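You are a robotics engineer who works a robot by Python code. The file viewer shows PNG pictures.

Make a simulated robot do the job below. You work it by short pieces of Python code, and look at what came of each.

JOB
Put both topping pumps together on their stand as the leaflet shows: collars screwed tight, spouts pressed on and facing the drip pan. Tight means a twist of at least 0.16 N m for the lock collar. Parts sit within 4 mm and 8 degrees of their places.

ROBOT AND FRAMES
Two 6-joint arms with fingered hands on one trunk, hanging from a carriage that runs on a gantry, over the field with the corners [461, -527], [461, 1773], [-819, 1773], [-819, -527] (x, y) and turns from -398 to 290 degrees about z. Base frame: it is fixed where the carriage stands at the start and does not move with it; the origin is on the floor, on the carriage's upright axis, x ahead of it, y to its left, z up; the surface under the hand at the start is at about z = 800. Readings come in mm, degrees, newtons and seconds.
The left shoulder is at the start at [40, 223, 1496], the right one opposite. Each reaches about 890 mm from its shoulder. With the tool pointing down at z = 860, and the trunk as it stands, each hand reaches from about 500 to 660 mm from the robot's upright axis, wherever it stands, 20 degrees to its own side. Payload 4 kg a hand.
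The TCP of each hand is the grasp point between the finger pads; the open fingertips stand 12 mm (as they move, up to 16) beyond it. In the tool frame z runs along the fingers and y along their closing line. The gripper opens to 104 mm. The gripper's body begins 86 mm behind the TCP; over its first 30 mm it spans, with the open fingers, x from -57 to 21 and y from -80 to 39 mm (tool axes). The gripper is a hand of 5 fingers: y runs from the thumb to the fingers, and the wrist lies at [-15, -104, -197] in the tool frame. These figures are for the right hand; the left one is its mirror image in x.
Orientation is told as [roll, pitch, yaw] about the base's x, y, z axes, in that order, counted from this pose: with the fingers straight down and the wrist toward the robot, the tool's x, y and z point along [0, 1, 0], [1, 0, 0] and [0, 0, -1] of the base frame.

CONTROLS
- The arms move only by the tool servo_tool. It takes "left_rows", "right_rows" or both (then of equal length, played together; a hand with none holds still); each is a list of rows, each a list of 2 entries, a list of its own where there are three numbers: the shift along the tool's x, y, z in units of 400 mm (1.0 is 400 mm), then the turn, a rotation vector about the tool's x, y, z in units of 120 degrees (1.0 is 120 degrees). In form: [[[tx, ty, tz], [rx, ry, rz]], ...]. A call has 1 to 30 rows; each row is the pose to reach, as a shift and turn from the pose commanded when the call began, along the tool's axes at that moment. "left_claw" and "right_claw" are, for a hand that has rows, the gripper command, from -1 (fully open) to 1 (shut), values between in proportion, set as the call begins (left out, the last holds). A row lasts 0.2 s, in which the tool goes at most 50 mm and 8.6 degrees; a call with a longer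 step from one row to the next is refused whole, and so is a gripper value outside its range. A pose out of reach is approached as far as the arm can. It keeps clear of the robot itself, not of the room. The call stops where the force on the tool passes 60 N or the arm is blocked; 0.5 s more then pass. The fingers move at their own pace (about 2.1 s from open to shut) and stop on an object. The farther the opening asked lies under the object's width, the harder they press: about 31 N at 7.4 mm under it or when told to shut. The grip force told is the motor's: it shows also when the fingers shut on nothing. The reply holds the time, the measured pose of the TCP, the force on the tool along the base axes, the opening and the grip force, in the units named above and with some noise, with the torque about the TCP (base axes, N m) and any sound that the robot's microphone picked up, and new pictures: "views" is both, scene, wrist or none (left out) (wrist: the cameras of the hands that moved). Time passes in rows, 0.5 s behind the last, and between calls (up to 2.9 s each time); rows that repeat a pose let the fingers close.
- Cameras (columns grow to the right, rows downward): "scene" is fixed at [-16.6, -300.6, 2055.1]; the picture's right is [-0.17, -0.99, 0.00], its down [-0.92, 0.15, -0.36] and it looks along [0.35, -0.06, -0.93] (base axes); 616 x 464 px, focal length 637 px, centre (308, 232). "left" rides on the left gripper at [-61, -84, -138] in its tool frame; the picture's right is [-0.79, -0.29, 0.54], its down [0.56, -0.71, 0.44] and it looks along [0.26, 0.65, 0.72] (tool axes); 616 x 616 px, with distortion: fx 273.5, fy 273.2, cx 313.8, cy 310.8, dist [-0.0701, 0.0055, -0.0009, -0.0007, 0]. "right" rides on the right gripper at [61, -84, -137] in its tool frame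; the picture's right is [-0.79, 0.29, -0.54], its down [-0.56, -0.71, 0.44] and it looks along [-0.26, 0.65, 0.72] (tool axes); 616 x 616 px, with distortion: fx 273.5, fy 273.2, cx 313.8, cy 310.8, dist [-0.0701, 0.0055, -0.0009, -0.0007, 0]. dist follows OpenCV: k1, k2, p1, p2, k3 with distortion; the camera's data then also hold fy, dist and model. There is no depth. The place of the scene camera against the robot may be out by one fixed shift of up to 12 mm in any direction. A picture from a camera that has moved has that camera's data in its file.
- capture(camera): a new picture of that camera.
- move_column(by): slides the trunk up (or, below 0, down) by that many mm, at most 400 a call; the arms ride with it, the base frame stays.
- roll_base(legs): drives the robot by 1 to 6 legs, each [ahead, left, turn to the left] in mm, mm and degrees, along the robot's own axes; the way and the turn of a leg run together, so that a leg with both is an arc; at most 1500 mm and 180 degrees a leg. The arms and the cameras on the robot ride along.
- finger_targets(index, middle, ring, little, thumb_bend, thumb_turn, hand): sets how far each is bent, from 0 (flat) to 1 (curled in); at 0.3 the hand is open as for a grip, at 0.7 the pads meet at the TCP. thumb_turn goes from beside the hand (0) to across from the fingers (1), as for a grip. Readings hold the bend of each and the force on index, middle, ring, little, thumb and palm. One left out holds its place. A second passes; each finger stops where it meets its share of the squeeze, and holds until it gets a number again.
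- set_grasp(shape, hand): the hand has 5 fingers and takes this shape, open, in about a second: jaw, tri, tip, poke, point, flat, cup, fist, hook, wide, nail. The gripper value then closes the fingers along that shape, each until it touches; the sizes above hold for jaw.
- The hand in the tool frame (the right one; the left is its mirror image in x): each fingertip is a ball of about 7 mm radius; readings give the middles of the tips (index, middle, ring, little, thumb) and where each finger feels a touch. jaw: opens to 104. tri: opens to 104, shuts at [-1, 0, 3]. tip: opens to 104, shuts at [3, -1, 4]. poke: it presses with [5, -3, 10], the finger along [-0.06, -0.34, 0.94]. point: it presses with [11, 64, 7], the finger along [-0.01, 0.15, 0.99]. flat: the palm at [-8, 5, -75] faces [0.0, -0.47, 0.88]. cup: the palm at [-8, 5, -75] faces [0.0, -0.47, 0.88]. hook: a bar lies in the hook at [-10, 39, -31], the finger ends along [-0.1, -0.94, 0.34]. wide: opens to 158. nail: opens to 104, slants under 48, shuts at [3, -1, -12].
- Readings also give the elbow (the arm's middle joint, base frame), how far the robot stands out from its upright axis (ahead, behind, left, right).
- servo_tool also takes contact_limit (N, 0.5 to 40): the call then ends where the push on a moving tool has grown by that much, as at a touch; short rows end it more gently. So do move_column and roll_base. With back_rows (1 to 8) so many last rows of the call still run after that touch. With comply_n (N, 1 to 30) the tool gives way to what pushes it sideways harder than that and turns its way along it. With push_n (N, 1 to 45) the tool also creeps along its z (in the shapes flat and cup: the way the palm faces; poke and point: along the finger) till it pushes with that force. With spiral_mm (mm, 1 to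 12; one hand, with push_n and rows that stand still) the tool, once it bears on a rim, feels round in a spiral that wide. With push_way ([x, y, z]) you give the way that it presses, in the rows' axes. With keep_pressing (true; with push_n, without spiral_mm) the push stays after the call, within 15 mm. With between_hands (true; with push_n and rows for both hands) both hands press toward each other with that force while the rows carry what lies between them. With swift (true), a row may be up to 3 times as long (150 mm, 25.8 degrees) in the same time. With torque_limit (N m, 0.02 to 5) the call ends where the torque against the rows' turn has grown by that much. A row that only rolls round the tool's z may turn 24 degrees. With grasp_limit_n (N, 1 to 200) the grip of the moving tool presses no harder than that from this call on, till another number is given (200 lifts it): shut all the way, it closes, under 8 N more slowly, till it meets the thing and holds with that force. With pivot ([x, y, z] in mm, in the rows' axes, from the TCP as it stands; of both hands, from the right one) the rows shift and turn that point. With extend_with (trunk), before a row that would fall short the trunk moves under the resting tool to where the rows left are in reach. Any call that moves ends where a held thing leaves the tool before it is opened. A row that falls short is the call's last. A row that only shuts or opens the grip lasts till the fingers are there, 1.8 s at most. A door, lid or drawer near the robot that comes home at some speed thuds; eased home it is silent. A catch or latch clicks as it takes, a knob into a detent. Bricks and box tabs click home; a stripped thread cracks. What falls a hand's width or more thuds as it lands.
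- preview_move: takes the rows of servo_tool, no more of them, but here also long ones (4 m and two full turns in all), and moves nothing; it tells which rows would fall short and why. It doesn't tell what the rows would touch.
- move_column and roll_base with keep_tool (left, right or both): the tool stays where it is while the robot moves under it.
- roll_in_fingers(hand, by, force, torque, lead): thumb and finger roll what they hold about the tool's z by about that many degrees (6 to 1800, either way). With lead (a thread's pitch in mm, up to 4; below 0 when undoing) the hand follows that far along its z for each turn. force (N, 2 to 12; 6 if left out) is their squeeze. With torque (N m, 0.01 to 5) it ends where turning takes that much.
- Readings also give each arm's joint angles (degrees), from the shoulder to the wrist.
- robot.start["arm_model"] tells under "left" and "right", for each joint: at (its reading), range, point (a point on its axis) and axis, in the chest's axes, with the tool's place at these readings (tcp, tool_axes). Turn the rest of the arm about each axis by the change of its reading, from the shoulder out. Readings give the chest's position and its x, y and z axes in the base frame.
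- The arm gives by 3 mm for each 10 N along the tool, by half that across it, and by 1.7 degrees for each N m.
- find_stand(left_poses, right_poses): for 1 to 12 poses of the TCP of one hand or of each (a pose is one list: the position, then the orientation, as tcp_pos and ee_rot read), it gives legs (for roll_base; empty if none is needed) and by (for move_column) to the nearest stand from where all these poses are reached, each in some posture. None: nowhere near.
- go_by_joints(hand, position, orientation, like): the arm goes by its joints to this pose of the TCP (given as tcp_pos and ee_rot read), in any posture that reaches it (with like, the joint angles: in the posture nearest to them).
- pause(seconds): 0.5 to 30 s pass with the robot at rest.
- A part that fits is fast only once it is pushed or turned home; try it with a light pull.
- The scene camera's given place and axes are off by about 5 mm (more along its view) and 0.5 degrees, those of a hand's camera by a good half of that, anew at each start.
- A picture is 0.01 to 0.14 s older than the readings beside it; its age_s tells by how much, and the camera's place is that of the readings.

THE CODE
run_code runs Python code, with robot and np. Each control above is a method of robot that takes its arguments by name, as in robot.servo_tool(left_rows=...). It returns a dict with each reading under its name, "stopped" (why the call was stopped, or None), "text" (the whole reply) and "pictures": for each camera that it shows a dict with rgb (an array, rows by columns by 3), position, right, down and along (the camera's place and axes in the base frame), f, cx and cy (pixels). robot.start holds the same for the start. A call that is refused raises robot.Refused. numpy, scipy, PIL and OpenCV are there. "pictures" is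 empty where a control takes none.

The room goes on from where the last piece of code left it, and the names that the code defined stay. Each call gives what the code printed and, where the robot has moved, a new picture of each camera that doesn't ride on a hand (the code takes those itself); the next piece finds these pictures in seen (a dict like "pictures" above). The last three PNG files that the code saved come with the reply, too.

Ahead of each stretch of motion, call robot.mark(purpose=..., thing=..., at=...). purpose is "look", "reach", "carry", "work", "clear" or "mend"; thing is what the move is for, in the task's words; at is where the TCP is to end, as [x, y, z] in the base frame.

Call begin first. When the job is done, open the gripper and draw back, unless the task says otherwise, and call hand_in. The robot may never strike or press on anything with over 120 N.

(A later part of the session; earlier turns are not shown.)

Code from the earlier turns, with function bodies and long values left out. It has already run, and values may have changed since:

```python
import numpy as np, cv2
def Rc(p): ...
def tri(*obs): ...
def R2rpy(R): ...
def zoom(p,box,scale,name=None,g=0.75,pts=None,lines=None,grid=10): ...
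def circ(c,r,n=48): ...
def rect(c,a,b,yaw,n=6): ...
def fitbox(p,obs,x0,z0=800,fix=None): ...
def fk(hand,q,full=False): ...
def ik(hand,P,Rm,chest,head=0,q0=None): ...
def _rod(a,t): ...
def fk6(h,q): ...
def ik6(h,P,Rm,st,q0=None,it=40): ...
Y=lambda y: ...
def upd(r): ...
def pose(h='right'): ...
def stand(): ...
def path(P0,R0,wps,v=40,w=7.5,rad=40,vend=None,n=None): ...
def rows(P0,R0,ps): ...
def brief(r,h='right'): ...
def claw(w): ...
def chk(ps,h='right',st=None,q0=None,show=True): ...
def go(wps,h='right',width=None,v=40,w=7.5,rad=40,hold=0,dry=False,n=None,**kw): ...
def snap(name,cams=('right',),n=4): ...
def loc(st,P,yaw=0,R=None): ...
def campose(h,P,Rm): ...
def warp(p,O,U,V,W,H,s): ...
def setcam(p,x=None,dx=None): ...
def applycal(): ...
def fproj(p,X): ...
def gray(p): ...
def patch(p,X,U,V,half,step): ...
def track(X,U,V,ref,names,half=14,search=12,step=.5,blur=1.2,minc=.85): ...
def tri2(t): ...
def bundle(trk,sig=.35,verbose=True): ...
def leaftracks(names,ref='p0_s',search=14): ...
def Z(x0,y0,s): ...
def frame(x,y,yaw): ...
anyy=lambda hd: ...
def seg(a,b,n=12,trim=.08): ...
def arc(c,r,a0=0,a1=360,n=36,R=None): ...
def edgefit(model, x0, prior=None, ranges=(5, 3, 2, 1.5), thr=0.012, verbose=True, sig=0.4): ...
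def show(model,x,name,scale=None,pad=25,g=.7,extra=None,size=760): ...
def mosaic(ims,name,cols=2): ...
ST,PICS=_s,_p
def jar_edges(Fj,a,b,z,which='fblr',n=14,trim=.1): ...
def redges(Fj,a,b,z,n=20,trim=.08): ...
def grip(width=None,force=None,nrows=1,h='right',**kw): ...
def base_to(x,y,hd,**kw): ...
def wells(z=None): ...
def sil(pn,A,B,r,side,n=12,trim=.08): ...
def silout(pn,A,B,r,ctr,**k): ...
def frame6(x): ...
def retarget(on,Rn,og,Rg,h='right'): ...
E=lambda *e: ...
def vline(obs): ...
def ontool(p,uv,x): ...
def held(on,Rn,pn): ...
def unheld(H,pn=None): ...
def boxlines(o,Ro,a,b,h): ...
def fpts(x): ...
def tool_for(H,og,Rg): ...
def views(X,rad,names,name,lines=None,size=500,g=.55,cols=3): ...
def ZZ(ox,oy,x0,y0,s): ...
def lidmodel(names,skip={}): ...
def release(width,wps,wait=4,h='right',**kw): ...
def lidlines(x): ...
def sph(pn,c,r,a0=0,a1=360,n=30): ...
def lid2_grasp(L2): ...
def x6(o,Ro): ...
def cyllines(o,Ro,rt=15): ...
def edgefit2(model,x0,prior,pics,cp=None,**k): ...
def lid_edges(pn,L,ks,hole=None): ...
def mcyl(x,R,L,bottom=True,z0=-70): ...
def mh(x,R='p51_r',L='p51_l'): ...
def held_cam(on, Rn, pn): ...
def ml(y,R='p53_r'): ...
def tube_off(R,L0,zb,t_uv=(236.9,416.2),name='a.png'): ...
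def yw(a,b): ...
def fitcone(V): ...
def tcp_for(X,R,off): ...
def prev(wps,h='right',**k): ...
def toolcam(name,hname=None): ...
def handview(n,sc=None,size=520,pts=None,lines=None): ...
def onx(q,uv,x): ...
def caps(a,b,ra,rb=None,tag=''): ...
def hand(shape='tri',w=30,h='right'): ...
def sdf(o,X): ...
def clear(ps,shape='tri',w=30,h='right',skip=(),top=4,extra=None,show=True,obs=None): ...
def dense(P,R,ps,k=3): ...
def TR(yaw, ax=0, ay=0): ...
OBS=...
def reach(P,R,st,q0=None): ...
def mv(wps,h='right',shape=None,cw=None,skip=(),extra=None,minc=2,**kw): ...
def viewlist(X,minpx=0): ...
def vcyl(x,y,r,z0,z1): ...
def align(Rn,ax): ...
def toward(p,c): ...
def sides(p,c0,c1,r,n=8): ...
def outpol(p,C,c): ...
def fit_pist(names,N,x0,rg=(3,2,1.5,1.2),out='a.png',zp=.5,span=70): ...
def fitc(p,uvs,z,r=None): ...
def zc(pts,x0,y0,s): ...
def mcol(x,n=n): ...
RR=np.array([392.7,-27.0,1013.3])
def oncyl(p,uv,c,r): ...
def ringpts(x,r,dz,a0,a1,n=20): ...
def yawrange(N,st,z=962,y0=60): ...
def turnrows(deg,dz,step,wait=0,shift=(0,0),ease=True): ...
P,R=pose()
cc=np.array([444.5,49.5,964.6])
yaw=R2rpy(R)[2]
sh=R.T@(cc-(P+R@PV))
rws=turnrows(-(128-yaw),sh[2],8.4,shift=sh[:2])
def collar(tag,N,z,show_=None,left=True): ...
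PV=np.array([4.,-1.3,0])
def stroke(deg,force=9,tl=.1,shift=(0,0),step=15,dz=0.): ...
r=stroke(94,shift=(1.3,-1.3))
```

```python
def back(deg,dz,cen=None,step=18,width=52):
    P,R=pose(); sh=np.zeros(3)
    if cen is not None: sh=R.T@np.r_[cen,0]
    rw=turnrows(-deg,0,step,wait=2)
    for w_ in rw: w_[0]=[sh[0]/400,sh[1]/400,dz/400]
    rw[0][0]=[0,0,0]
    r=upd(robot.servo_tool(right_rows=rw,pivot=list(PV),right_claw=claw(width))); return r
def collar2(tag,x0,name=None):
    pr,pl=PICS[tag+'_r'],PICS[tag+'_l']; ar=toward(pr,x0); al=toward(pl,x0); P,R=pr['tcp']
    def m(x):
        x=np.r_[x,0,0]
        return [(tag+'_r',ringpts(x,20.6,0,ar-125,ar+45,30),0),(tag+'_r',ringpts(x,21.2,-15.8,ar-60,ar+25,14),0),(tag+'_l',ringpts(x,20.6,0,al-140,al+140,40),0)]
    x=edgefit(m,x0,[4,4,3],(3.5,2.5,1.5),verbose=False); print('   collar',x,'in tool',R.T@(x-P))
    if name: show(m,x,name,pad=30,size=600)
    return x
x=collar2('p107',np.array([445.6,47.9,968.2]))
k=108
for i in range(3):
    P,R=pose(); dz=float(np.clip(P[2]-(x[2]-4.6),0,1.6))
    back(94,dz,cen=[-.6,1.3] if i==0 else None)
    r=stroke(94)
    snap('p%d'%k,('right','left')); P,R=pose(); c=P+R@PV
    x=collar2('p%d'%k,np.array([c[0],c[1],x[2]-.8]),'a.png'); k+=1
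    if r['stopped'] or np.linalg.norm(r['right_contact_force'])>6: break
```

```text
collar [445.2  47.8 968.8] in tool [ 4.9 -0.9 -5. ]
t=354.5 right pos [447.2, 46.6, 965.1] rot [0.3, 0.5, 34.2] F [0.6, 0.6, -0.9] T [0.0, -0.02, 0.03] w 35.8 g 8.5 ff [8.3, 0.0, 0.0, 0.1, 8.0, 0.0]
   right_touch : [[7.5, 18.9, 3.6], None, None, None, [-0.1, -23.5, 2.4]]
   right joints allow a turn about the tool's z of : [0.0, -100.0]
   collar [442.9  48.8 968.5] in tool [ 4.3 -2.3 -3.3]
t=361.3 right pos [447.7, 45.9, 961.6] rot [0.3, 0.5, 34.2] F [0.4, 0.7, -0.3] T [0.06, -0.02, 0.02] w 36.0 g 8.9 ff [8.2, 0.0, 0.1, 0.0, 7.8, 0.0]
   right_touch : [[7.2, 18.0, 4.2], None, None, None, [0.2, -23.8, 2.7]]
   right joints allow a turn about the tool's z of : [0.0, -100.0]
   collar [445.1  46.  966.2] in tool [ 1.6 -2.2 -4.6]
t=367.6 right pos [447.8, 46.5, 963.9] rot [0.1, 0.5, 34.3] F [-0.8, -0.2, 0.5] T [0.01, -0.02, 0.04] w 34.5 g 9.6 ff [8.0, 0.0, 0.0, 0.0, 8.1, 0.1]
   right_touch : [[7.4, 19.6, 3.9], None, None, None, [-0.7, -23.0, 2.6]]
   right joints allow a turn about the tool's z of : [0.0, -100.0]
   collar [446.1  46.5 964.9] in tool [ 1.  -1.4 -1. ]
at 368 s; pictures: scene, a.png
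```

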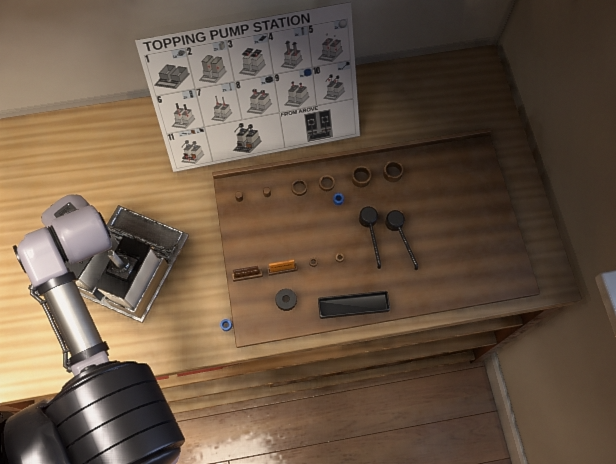

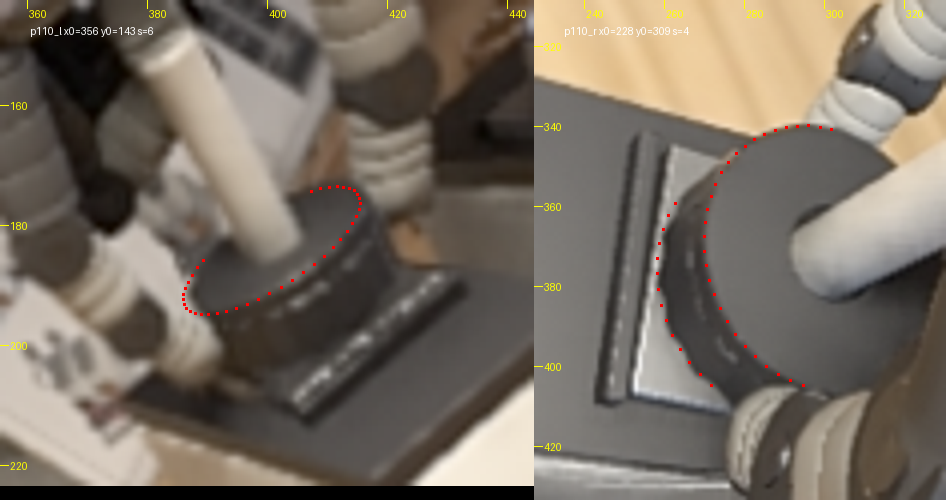

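```python
for i in range(3):
    back(94,0.9)
    r=stroke(94,step=11)
    snap('p%d'%k,('right','left')); P,R=pose(); c=P+R@PV
    x=collar2('p%d'%k,np.array([c[0],c[1],x[2]-.7]),'a.png'); k+=1
    if r['stopped'] or np.linalg.norm(r['right_contact_force'])>6: break
```

```text
t=374.8 right pos [447.8, 45.2, 963.0] rot [0.0, 0.5, 34.4] F [-0.4, 0.8, -0.6] T [-0.01, 0.0, 0.03] w 34.7 g 8.9 ff [8.9, 0.0, 0.1, 0.0, 8.9, 0.0]
   right_touch : [[8.5, 18.7, 4.4], None, None, None, [0.2, -22.4, 3.5]]
   right joints allow a turn about the tool's z of : [0.0, -100.0]
   collar [443.2  47.4 965.2] in tool [ 4.4 -2.6 -2.2]
t=381.9 right pos [447.1, 46.4, 962.0] rot [0.4, 0.6, 34.1] F [-0.2, 0.6, -0.8] T [0.05, -0.04, 0.01] w 36.1 g 8.9 ff [8.4, 0.0, 0.0, 0.0, 8.4, 0.0]
   right_touch : [[8.7, 19.0, 5.2], None, None, None, [0.0, -22.0, 2.2]]
   right joints allow a turn about the tool's z of : [0.0, -100.0]
   collar [443.9  48.9 964.7] in tool [ 3.9 -1.3 -2.7]
t=388.0 right pos [447.0, 51.1, 959.9] rot [0.7, -0.1, 102.8] F [0.1, 0.7, 1.6] T [0.01, -0.01, -0.02] w 34.6 g 8.7 ff [8.8, 0.0, 0.0, 0.0, 8.6, 0.0]
   STOPPED: stopped in row 8 (right hand): the torque grew by the amount asked; the commanded pose is now the measured one
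   right_touch : [[8.2, 18.8, 4.0], None, None, None, [-0.5, -21.8, 3.5]]
   right joints allow a turn about the tool's z of : [60.0, -30.0]
   stopped in row 8 (right hand) : the torque grew by the amount asked; the commanded pose is now the measured one
   collar [443.2  49.5 964.3] in tool [ 4.2 -0.7 -4.4]
at 388 s; pictures: scene, a.png
```

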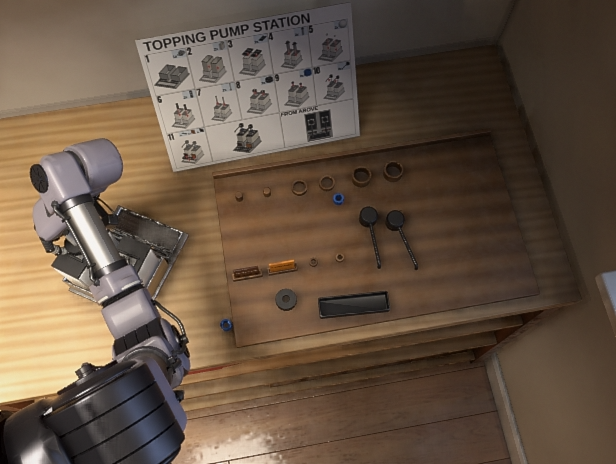

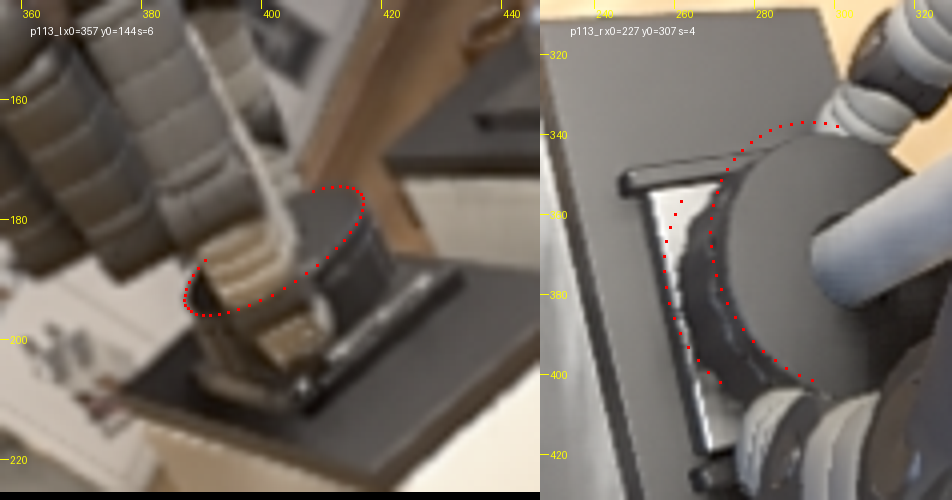

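```python
rw=[[[0,0,0],[0,0,0]]]*2+[[[0,0,0],[0,0,3*i/120]] for i in range(1,19)]
r=upd(robot.servo_tool(right_rows=rw,pivot=list(PV),right_claw=1.0,grasp_limit_n=20,torque_limit=.23)); brief(r)
T=[robot.capture(camera='left') for i in range(4)]
print([t.get('right_wrist_torque') for t in T])
snap('p%d'%k,('right','left'))
mosaic([zoom(PICS['p%d_r'%k],(230,305,380,445),5),zoom(PICS['p%d_l'%k],(345,125,455,235),6.4)],'a.png'); k+=1
```

```text
t=389.9 right pos [447.9, 49.0, 960.4] rot [1.0, 0.0, 91.5] F [-2.4, -0.1, 0.1] T [0.03, 0.0, 0.23] w 31.6 g 20.0 ff [21.1, 0.1, 0.0, 0.0, 20.4, 0.1]
   STOPPED: stopped in row 7 (right hand): the torque grew by the amount asked; the commanded pose is now the measured one
   right_touch : [[6.4, 18.9, 4.5], None, None, None, [-3.1, -20.5, 2.6]]
   right joints allow a turn about the tool's z of : [50.0, -40.0]
   stopped in row 7 (right hand) : the torque grew by the amount asked; the commanded pose is now the measured one
[None, None, None, None]
at 390 s; pictures: scene, a.png
```

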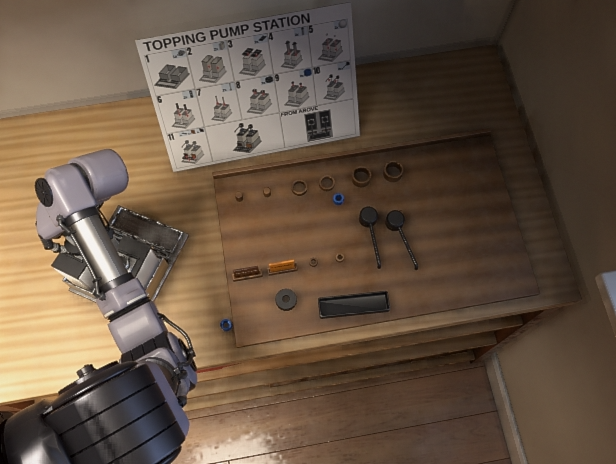

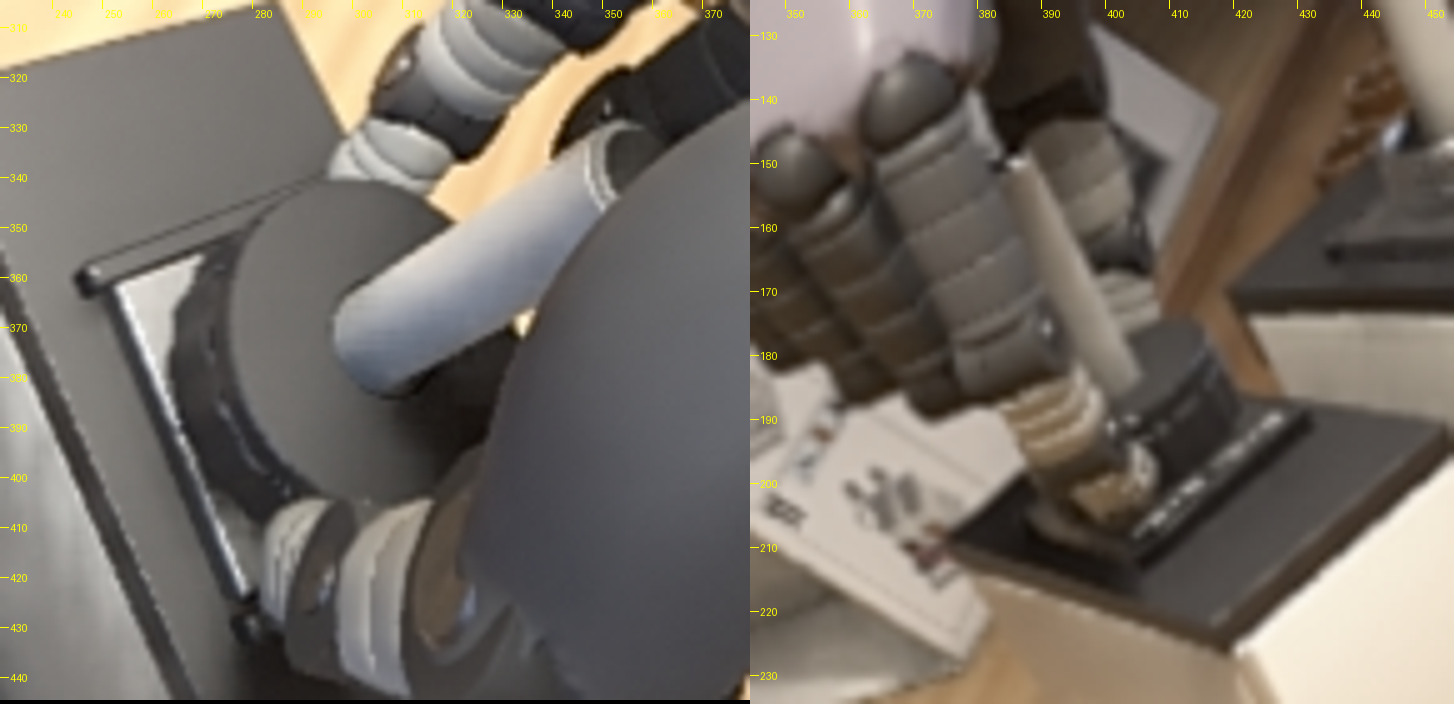

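```python
P,R=pose()
robot.mark(purpose='clear',thing='first lock collar',at=[float(P[0]),float(P[1]),1040.])
sh=R@np.array([-1.5,0,0])
r=release(58,[(P+sh+[0,0,25],R),(P+sh+[0,0,82],Y(75))],wait=3,v=30)
snap('p%d'%k,('right','left'))
mosaic([zoom(PICS['p%d_r'%k],(190,330,340,470),5),zoom(PICS['p%d_l'%k],(345,125,455,235),6.4)],'a.png'); k+=1
OBS['neckL']=('cyl',444.2,50.3,21.3,940,964.5)
Rs=Y(22); Gs=tcp_for([309.7,-313.4,821.8],Rs,[3.6,-.8,3.5])
wps=[(np.array([425,-90,1040.]),Y(48)),(np.array([370,-215,945.]),Y(28)),(Gs+[0,0,45],Rs)]
ps=mv(wps,dry=True)
```

```text
chk right rows 8 err 0.0 margin (17, 7) qend [ 12.4   0.4 110.6  30.4 -98.4 -44.1] elbow ymin -113.0 xmax 158.0 zmin 1123.0
t=392.9 right pos [449.8, 49.1, 1043.6] rot [-0.3, 0.1, 74.7] F [-0.3, 0.4, 0.0] T [-0.02, 0.0, -0.01] w 59.2 g 0.1 ff [0.1, 0.0, 0.0, 0.0, 0.1, 0.0]
   right joints allow a turn about the tool's z of : [30.0, -30.0]
chk right rows 13 err 0.0 margin (18, 4) qend [-47.7  44.9 101.   19.2 -14.6  24.4] elbow ymin -420.0 xmax 135.0 zmin 1117.0
clear [(17.2, 'rodL', 'indextip', 4), (27.6, 'labO', 'indextip', 36), (28.2, 'labB', 'indextip', 34), (28.7, 'rodR', 'thumbtip', 5)]
at 393 s; pictures: scene, a.png
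```

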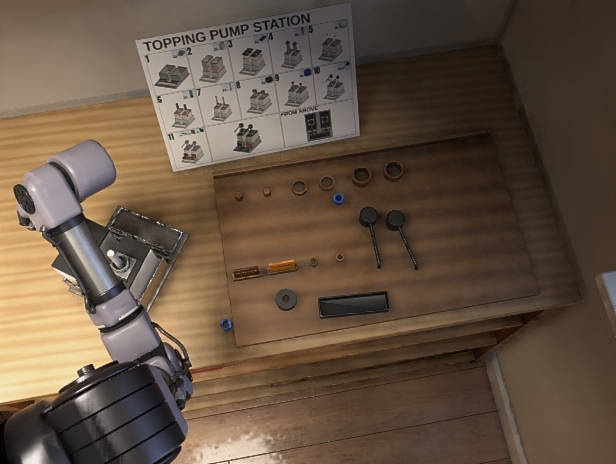

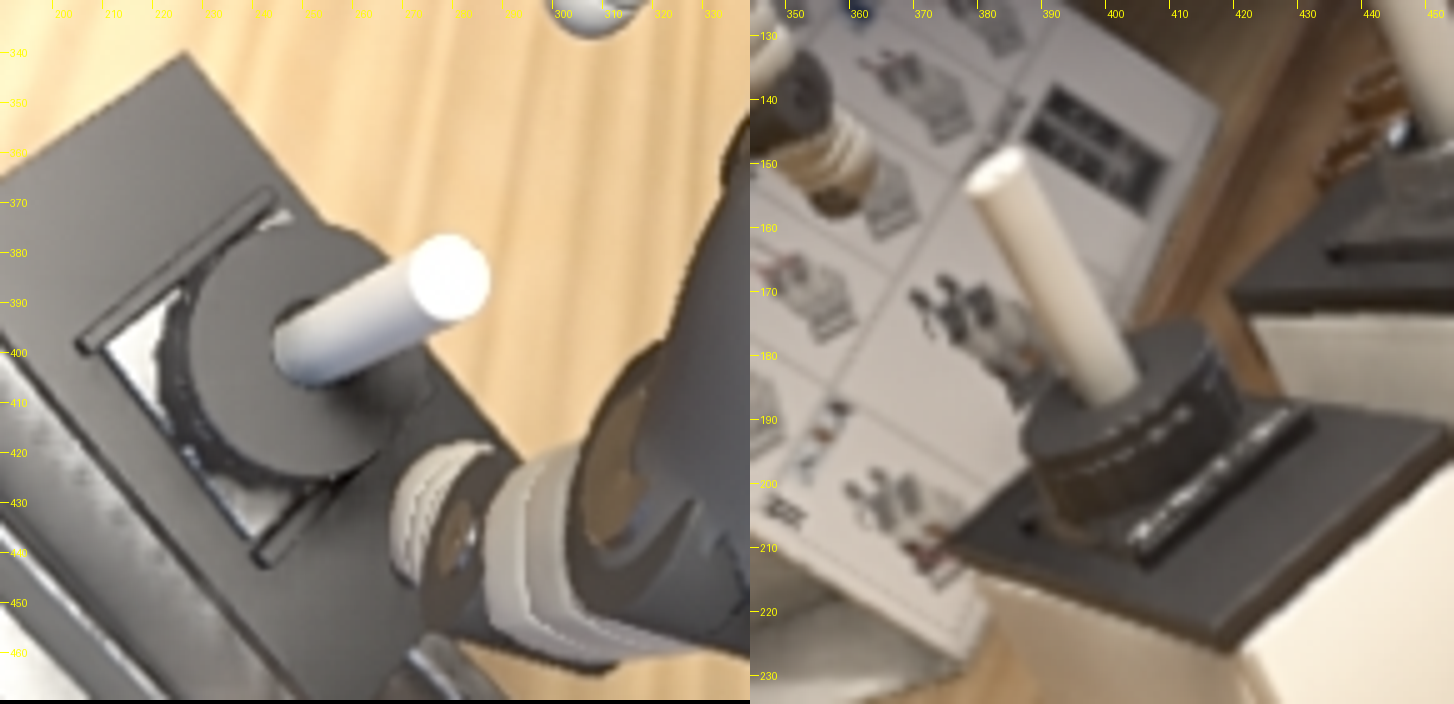

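```python
tag='p%d'%(k-1); print(tag)
def lidm(x,names):
    M=[]
    for n in names:
        u=np.array([np.cos(np.radians(x[3])),np.sin(np.radians(x[3])),0]); v=np.array([-u[1],u[0],0]); c=np.array(x[:3])
        C=[c+a*55*u+b*29*v for a,b in[(1,1),(1,-1),(-1,-1),(-1,1)]]
        for i in range(4):
            S=seg(C[i],C[(i+1)%4],20); M+=[(n,S[:7],0),(n,S[-7:],0)] if i%2 else [(n,S,0)]
    return M
x=edgefit(lambda x:lidm(x,[tag+'_r',tag+'_l']),[444.2,50.3,939.7,-35],[4,4,.5,5],(5,3,2,1.5))
show(lambda x:lidm(x,[tag+'_r',tag+'_l']),x,'a.png',extra=[rect([x[0],x[1],944.7],40.3,40.3,x[3],10)])
xc=collar2(tag,np.array([444,49,964.3]))
print('rod top',tri((PICS[tag+'_r'],[279.5,385.2]),(PICS[tag+'_l'],[382.7,151])))
robot.mark(purpose='reach',thing='second lock collar',at=list(Gs))
r=mv(wps,width=56)
snap('p%d'%k,('right','left')); n='p%d_r'%k; k+=1
x=edgefit(lambda x:mcol(x,n),[309.7,-313.4,828.4,20.7,6.3,21.27],[4,4,.05,.2,.2,.1],(5,3,2,1.5)); CO=x
show(lambda x:mcol(x,n),x,'b.png',pad=40)
```

```text
p115
fit [444.75  46.8  938.12 -36.76] sd [0.08 0.09 0.09 0.13] n 120 med 0.15 inl 0.78
   collar [445.6  47.8 963.8] in tool [ 4.1 -2.3 79.8]
rod top (array([ 445.7,   47.1, 1013.7]), [0.2, 0.11])
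chk right rows 13 err 0.0 margin (18, 4) qend [-47.7  44.9 101.   19.2 -14.6  24.4] elbow ymin -420.0 xmax 135.0 zmin 1117.0
clear [(17.2, 'rodL', 'indextip', 4), (28.6, 'labO', 'indextip', 38), (28.8, 'rodR', 'thumbtip', 5), (29.2, 'labB', 'indextip', 34)]
t=396.0 right pos [310.6, -314.7, 867.5] rot [0.4, 0.1, 22.0] F [0.4, -0.4, 0.0] T [-0.01, -0.01, 0.0] w 55.2 g 0.0 ff [0.1, 0.0, 0.0, 0.0, 0.0, 0.0]
   right joints allow a turn about the tool's z of : [160.0, 0.0]
fit [ 311.37 -315.41  828.4    20.83    6.36   21.26] sd [0.07 0.07 0.05 0.05 0.09 0.07] n 78 med 0.13 inl 0.91
at 396 s; pictures: scene, a.png, b.png
```

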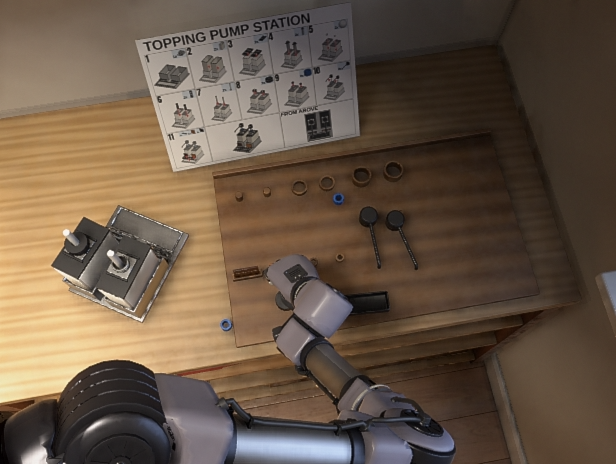

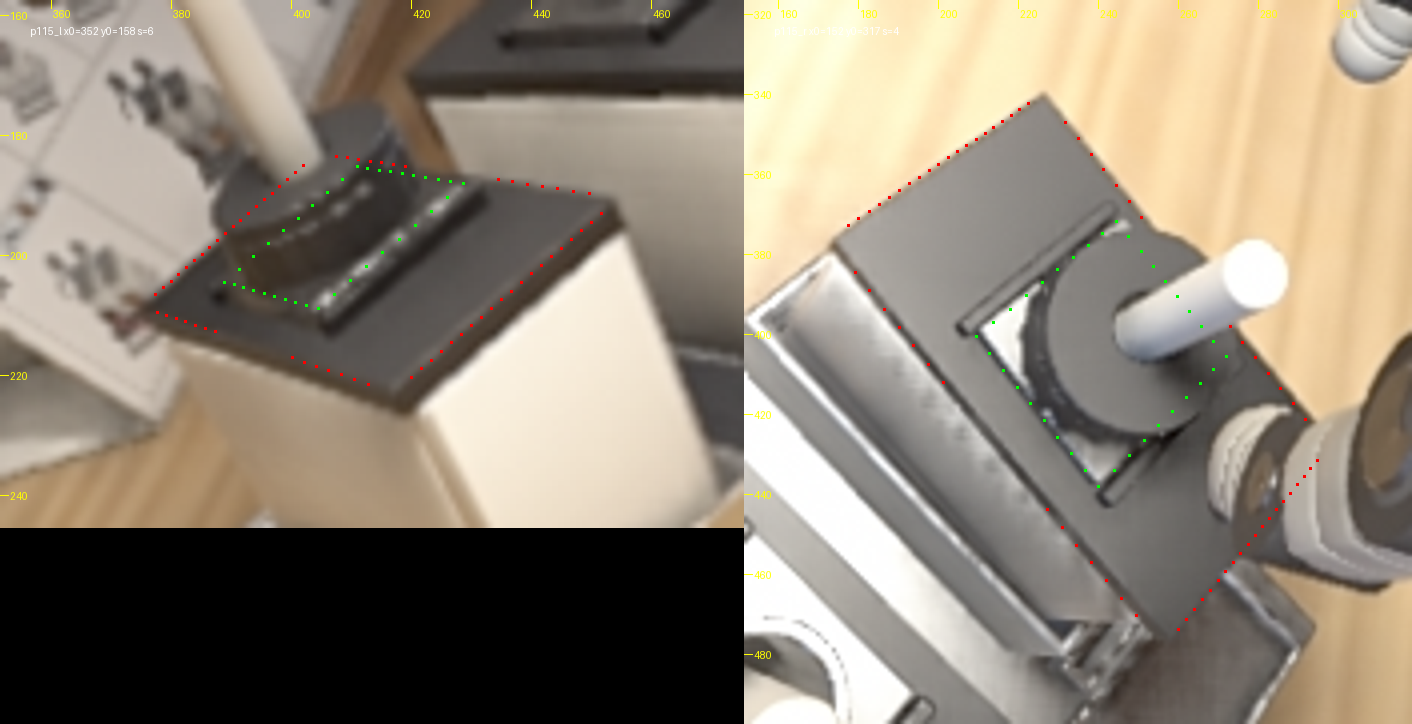

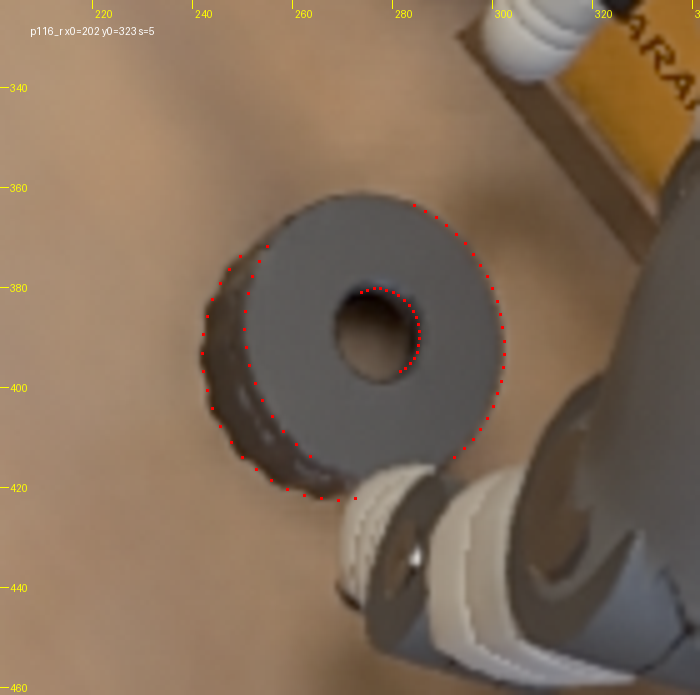

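```python
OBS['col1']=('cyl',x[0],x[1],21,812,828.4)
Gs=tcp_for([x[0],x[1],821.5],Rs,[3.6,-.8,3.5]); print(Gs)
r=mv([(Gs+[0,0,20],Rs),(Gs,Rs)],v=18,rad=8,minc=0); print(r['right_fingertips'])
snap('p%d'%k,('right',)); n='p%d_r'%k; k+=1
P,R=pose()
x=edgefit(lambda x:mcol(x,n)[:3],CO,[3,3,.05,.2,.2,.1],(4,2,1.5)); print('collar in tool',R.T@(x[:3]-P))
def tool_from_cam(n,X):
    # place of X in the tool frame, from the camera's own mount (free of reading noise)
    p=PICS[n]; return CAMT[0]+CAMT[1].T@(Rc(p)@(np.array(X)-p['position']))
ns=[m for m in PICS if m.endswith('_r') and 'tcp' in PICS[m]][-50:]
pos=np.array([PICS[m]['tcp'][1].T@(PICS[m]['position']-PICS[m]['tcp'][0]) for m in ns]); Ms=np.array([Rc(PICS[m])@PICS[m]['tcp'][1] for m in ns])
U,_,Vt=np.linalg.svd(Ms.mean(0)); CAMT=(pos.mean(0),U@Vt); print(CAMT[0],pos.std(0))
print('by camera',tool_from_cam(n,x[:3]))
show(lambda x:mcol(x,n),x,'a.png',pad=40)
```

```text
[ 313.5 -318.4  825. ]
chk right rows 4 err 0.0 margin (20, 0) qend [-39.8  38.1  93.8  35.  -16.3   1.8] elbow ymin -411.0 xmax -24.0 zmin 1225.0
clear [(2.1, 'board', 'indextip', 11), (5.8, 'col1', 'thumbtip', 8), (10.0, 'labO', 'index', 11), (12.3, 'table', 'indextip', 11)]
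t=397.2 right pos [313.7, -318.9, 826.3] rot [-0.2, -0.1, 22.0] F [-0.3, -0.7, 0.0] T [0.01, 0.0, 0.02] w 55.2 g 0.0 ff [0.1, 0.0, 0.0, 0.1, 0.0, 0.0]
   right joints allow a turn about the tool's z of : [0.0, 0.0]
[[8.4, 33.8, 3.6], [-10.0, -4.0, -46.8], [-25.6, -7.0, -54.5], [-41.6, -9.6, -61.7], [0.0, -36.1, 3.3]]
fit [ 310.63 -314.09  828.4    20.72    6.35   21.26] sd [0.07 0.07 0.05 0.05 0.07 0.1 ] n 57 med 0.13 inl 0.89
collar in tool [ 5.6 -1.  -2.1]
[  61.3  -80.4 -140.7] [1.  0.8 0.8]
by camera [ 5.3 -1.1 -2.2]
at 397 s; pictures: scene, a.png
```

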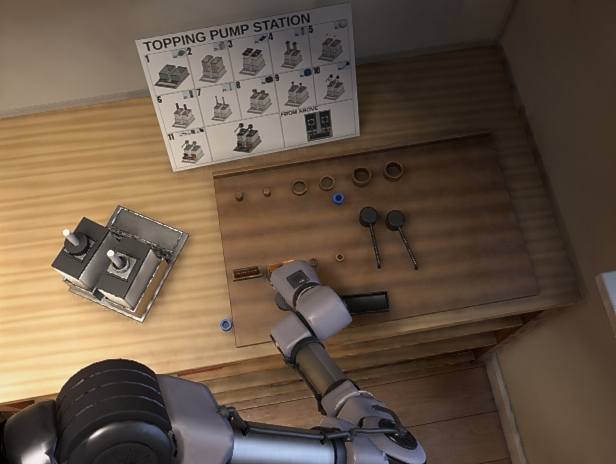

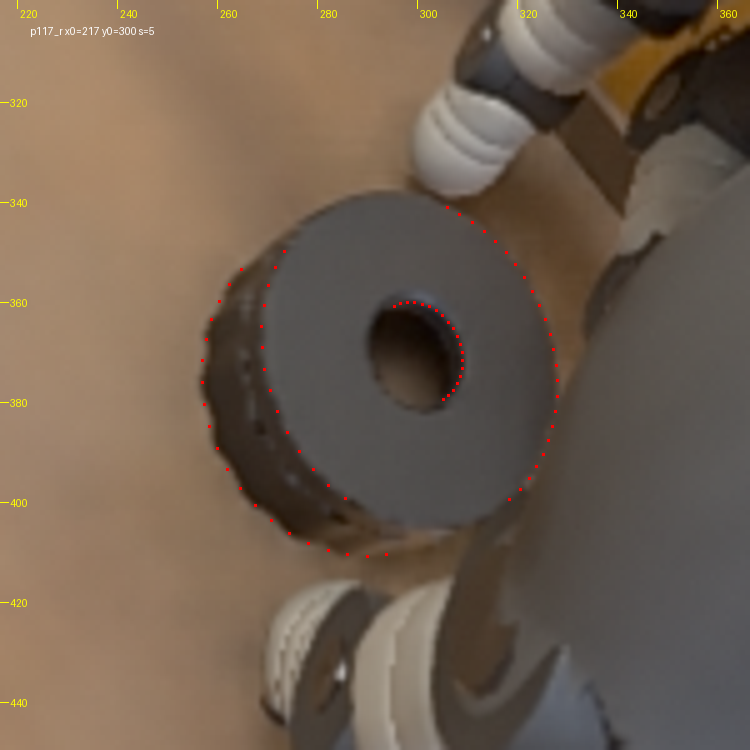

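```python
def cpose(n):
    p=PICS[n]; R=Rc(p).T@CAMT[1]; return p['position']-R@CAMT[0],R
r=upd(robot.servo_tool(right_rows=[[[1.1/400,0,1./400],[0,0,0]]]*5,right_claw=1.0,grasp_limit_n=10)); brief(r); print(r['right_fingertips'])
snap('p%d'%k,('right',),n=8); n='p%d_r'%k; k+=1
x=edgefit(lambda x:mcol(x,n)[:3],x,[3,3,.05,.2,.2,.1],(4,2,1.5)); ct=tool_from_cam(n,x[:3]); print('collar in tool',ct,cpose(n)[0])
show(lambda x:mcol(x,n),x,'a.png',pad=40)
del OBS['col1']
P,R=pose()
Rg=Y(70); G=tcp_for(RR+[0,0,7],Rg,ct); print(G)
cox=[(ct+[13*np.cos(a),13*np.sin(a),8],8.3,'collar') for a in np.arange(12)*np.pi/6]
wps=[(P+[0,4,50],R),(np.array([335,-215,950.]),Y(28)),(np.array([375,-110,1045.]),Y(48)),(G+[0,0,30],Rg),(G,Rg)]
ps=mv(wps,extra=cox,skip=('board','table','rodR'),minc=0,rad=30,dry=True)
```

```text
t=398.7 right pos [313.5, -317.5, 826.1] rot [-0.2, -0.1, 22.0] F [-0.4, 0.8, -0.8] T [0.01, 0.03, 0.02] w 37.3 g 10.3 ff [8.7, 0.0, 0.0, 0.1, 8.7, 0.0]
   left_mean force : [0.02, 0.17, 0.07]
   right_mean force : [0.17, -0.23, 0.16]
   right_touch : [[6.2, 18.5, 3.8], None, None, None, [-0.8, -22.4, 3.4]]
   right joints allow a turn about the tool's z of : [0.0, 0.0]
[[8.1, 22.5, 3.5], [-10.6, -3.9, -50.2], [-26.2, -7.1, -57.6], [-41.4, -10.0, -64.7], [-1.2, -26.7, 2.7]]
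fit [ 311.18 -315.76  828.4    21.01    6.36   21.26] sd [0.08 0.09 0.05 0.06 0.08 0.1 ] n 46 med 0.16 inl 0.93
collar in tool [ 3.  -1.2 -1.4] [ 313.5 -318.1  827. ]
[ 396.   -26.9 1018.9]
chk right rows 14 err 0.0 margin (10, 8) qend [ -3.9  14.4 123.1  39.8 -88.7 -35.7] elbow ymin -425.0 xmax 89.0 zmin 1118.0
clear [(16.6, 'labO', 'index', 0), (22.5, 'labB', 'index', 0), (44.1, 'rodL', 'index', 41), (45.0, 'neckR', 'collar', 41)]
at 399 s; pictures: scene, a.png
```

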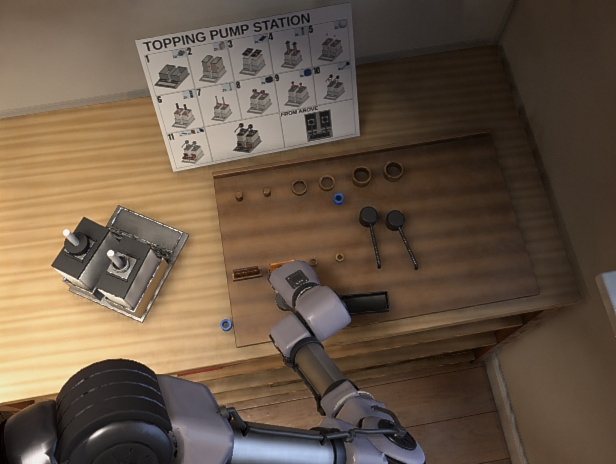

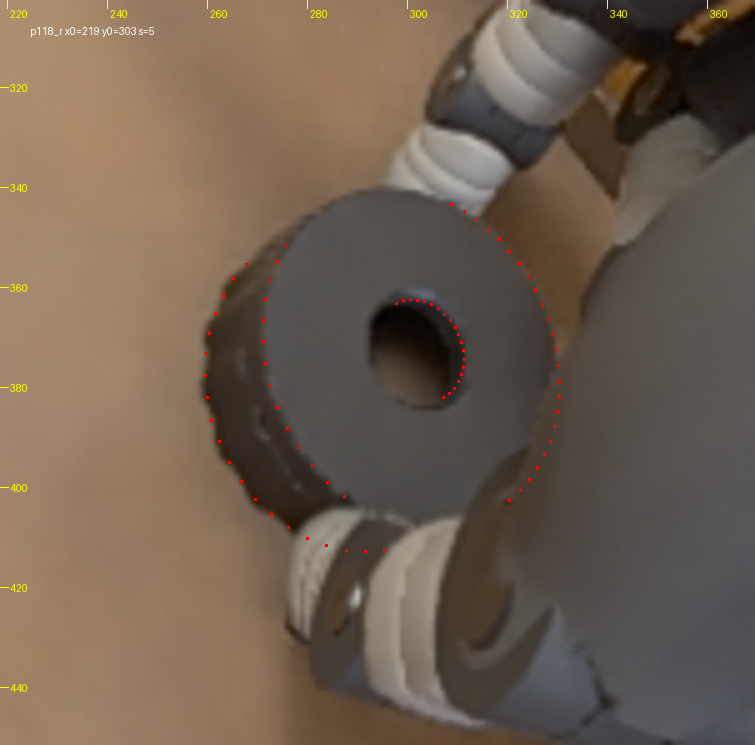

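```python
ct=np.array([3.4,-1.5,-2.4])
Rg=Y(100); G=tcp_for(RR+[0,0,7],Rg,ct); print(G)
wps=[(P+[0,4,50],R),(np.array([335,-215,950.]),Y(30)),(np.array([375,-110,1045.]),Y(65)),(G+[0,0,30],Rg),(G,Rg)]
robot.mark(purpose='carry',thing='second lock collar',at=list(G+[0,0,-50]))
r=mv(wps,extra=cox,skip=('board','table','rodR'),minc=0,rad=30); print(r['right_fingertips'])
snap('p%d'%k,('right','left')); tag='p%d'%k; k+=1
P,R=cpose(tag+'_r'); c=P+R@ct; print(c-RR)
L=[circ(c,7),circ(c-[0,0,3],6.8),circ([c[0],c[1],1013.3],6),circ(c,20.7)]
mosaic([zoom(PICS[tag+'_r'],(275,348,325,398),14,lines=L),zoom(PICS[tag+'_r'],(275,348,325,398),14)],'a.png')
mosaic([zoom(PICS[tag+'_r'],(230,325,345,440),6),zoom(PICS[tag+'_l'],(400,60,500,175),6)],'b.png')
```

```text
[ 395.8  -24.9 1017.9]
chk right rows 17 err 0.0 margin (12, 15) qend [   4.5   17.   114.8   55.2 -102.4  -59.4] elbow ymin -428.0 xmax 139.0 zmin 1127.0
clear [(16.6, 'labO', 'index', 0), (22.5, 'labB', 'index', 0), (44.0, 'neckR', 'collar', 50), (47.5, 'pan', 'thumb', 0)]
t=402.5 right pos [395.6, -26.1, 1015.2] rot [-0.1, -0.2, 100.1] F [-0.7, -0.2, 0.1] T [-0.02, 0.0, -0.01] w 36.7 g 10.1 ff [9.6, 0.1, 0.1, 0.0, 9.6, 0.0]
   right_touch : [[7.6, 18.9, 4.5], None, None, None, [-0.6, -22.3, 2.9]]
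   right joints allow a turn about the tool's z of : [80.0, -20.0]
[[8.1, 22.5, 3.5], [-10.8, -1.6, -57.6], [-27.5, -4.8, -65.1], [-43.5, -8.5, -70.4], [-0.3, -27.1, 3.1]]
[-0.6 -0.1  4.9]
at 403 s; pictures: scene, a.png, b.png
```

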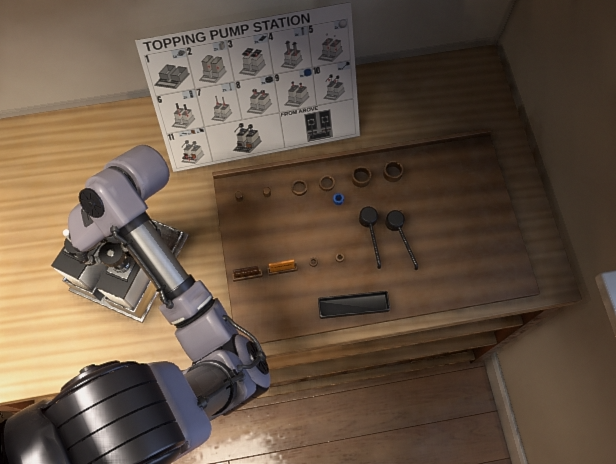

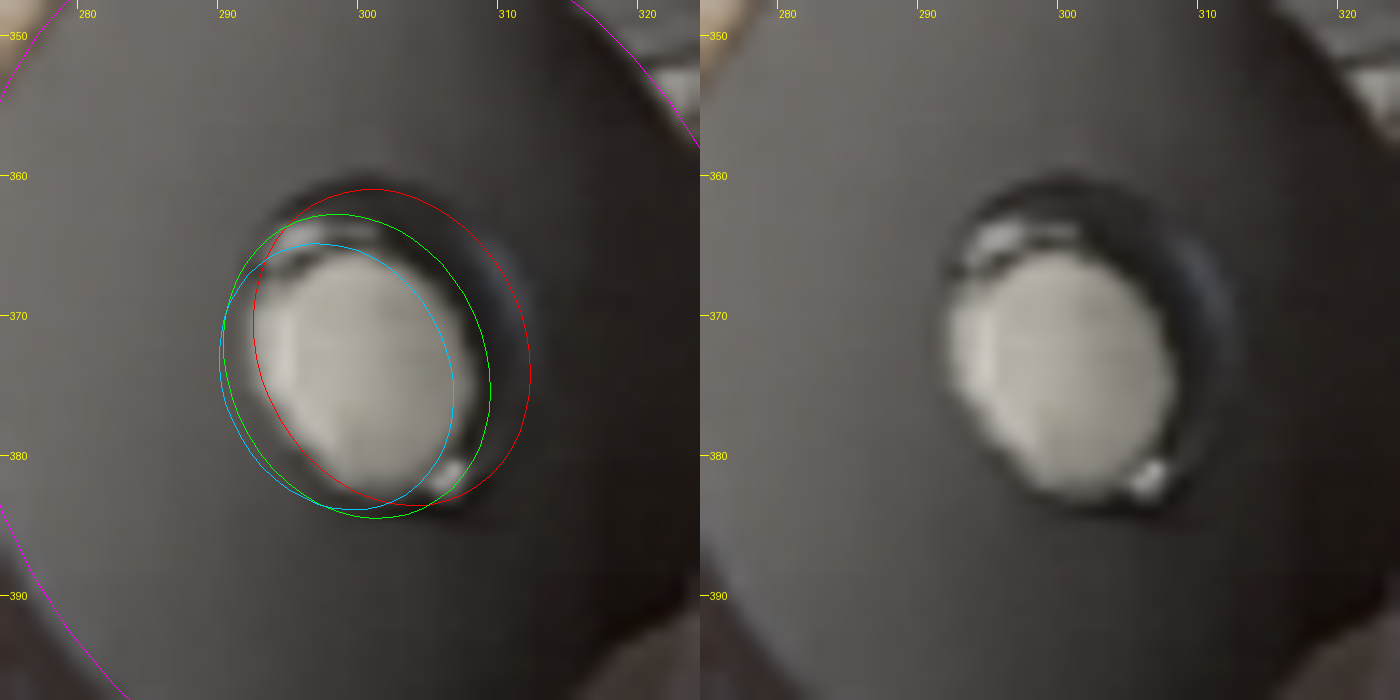

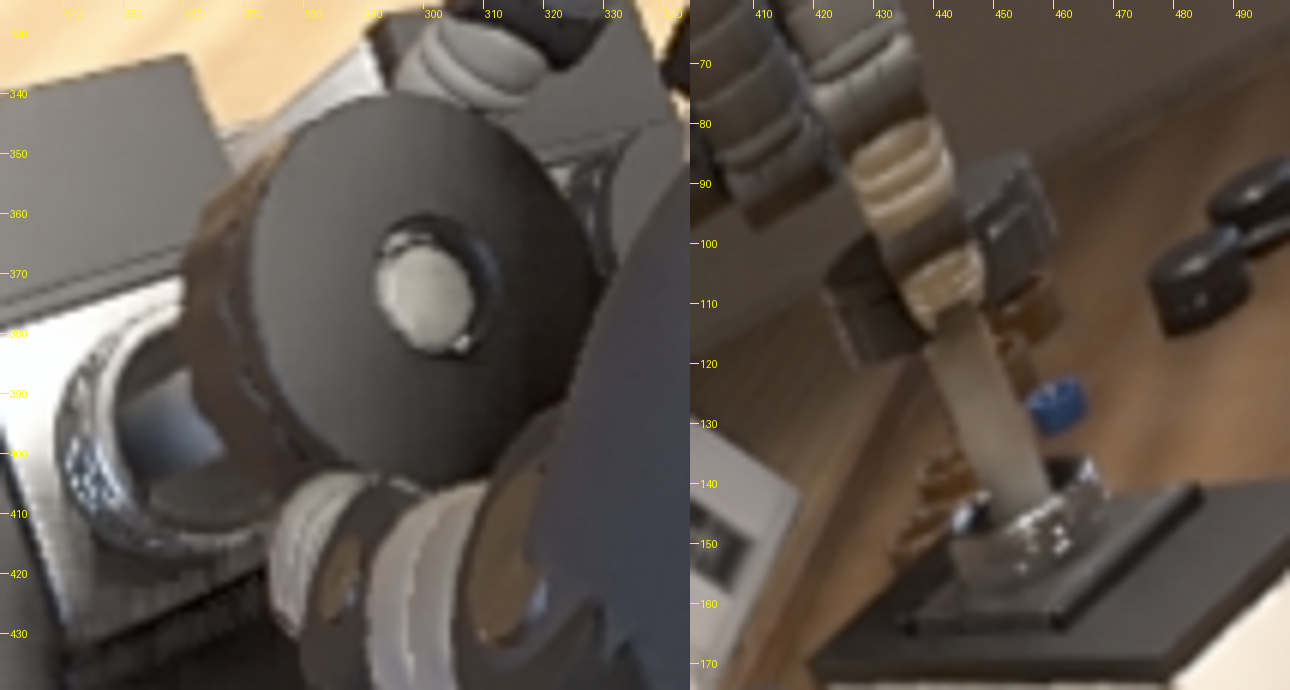

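```python
P,R=pose(); d=R@np.array([-1.,0,0]); e=np.array([-.1,.6,0])
ps=[(P+d+e*np.clip((z-8)/25,0,1)+[0,0,-z],R) for z in (.5,2,4,7,11,18,25,32,38,42,45,48,51,54)]
r=upd(robot.servo_tool(right_rows=rows(P,R,ps),contact_limit=3)); brief(r)
snap('p%d'%k,('right','left')); tag='p%d'%k; k+=1
mosaic([zoom(PICS[tag+'_r'],(230,305,380,445),5),zoom(PICS[tag+'_l'],(400,70,500,180),6.4)],'a.png'); print(cpose(tag+'_r')[0])
```

```text
t=406.1 right pos [397.2, -24.3, 968.8] rot [-0.1, -0.1, 100.0] F [-0.4, -1.0, 1.4] T [-0.02, 0.01, 0.05] w 37.3 g 9.7 ff [10.3, 0.0, 0.0, 0.1, 10.3, 0.0]
   STOPPED: stopped in row 14 (right hand): the force on the tool changed by as much as was asked; the commanded pose now lies on the row's line, as far along as the tool got
   right_touch : [[7.2, 19.0, 4.6], None, None, None, [0.0, -22.1, 3.4]]
   right joints allow a turn about the tool's z of : [80.0, -20.0]
   stopped in row 14 (right hand) : the force on the tool changed by as much as was asked; the commanded pose now lies on the row's line, as far along as the tool got
[397.  -24.6 968.6]
at 406 s; pictures: scene, a.png
```

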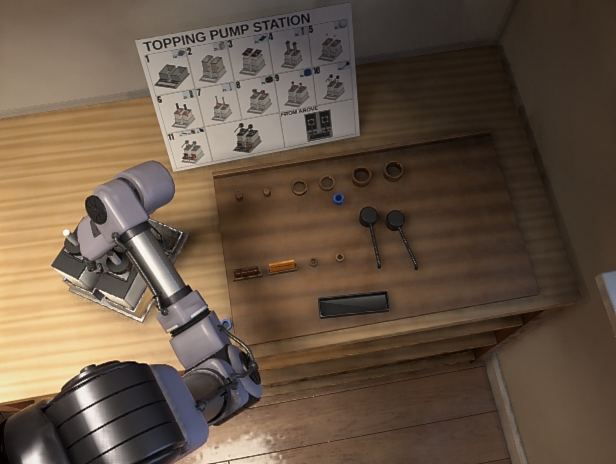

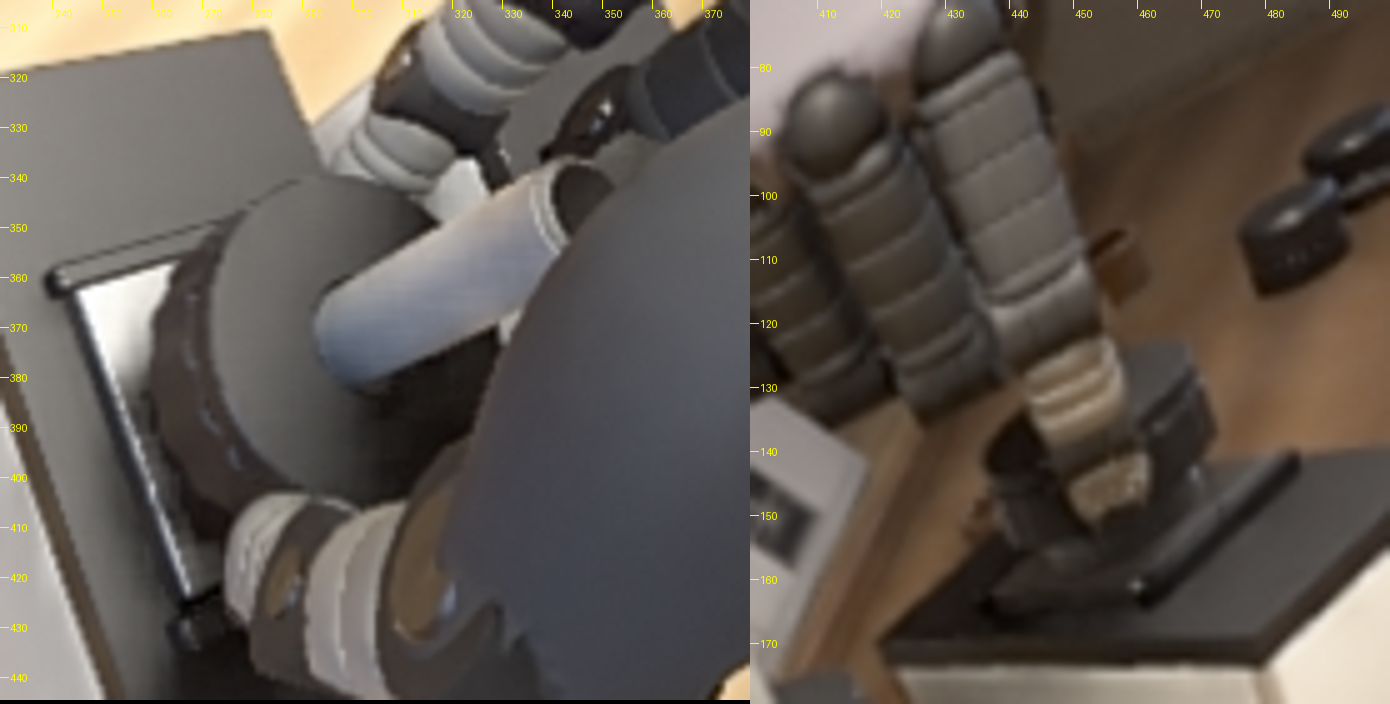

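```python
PV=np.array([3.7,-1.4,0])
robot.mark(purpose='work',thing='second lock collar',at=[396.,-26.,960.])
rw=turnrows(78,0,13,wait=1)
for w_ in rw: w_[0]=[0,0,.9/400]
r=upd(robot.servo_tool(right_rows=rw,pivot=list(PV),torque_limit=.1)); brief(r)
snap('p%d'%k,('right','left')); tag='p%d'%k; k+=1
P,R=cpose(tag+'_r'); c=P+R@PV
x=collar2(tag,np.array([c[0],c[1],971.3]),'a.png')
if not r['stopped']:
    back(96,1.5)
    r=stroke(96)
    snap('p%d'%k,('right','left')); tag='p%d'%k; k+=1
    P,R=cpose(tag+'_r'); c=P+R@PV
    x=collar2(tag,np.array([c[0],c[1],x[2]-.8]),'b.png')
```

```text
t=408.2 right pos [395.1, -28.7, 969.1] rot [0.1, -0.2, 22.1] F [-0.2, 0.4, 2.6] T [0.0, 0.01, 0.03] w 37.3 g 10.1 ff [10.2, 0.0, 0.0, 0.0, 10.0, 0.0]
   right_touch : [[6.7, 19.2, 4.5], None, None, None, [0.5, -22.0, 2.8]]
   right joints allow a turn about the tool's z of : [10.0, -100.0]
   collar [391.9 -26.3 971.5] in tool [ 3.4 -2.  -2.4]
t=414.9 right pos [395.1, -30.2, 965.3] rot [-0.1, -0.2, 21.9] F [-0.8, 0.0, -1.0] T [0.0, 0.03, 0.02] w 36.5 g 8.7 ff [8.1, 0.0, 0.0, 0.0, 8.2, 0.0]
   right_touch : [[6.8, 19.7, 3.9], None, None, None, [0.5, -21.8, 2.7]]
   right joints allow a turn about the tool's z of : [10.0, -100.0]
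   collar [391.9 -27.9 970.1] in tool [ 3.3 -2.1 -4.8]
at 415 s; pictures: scene, a.png, b.png
```

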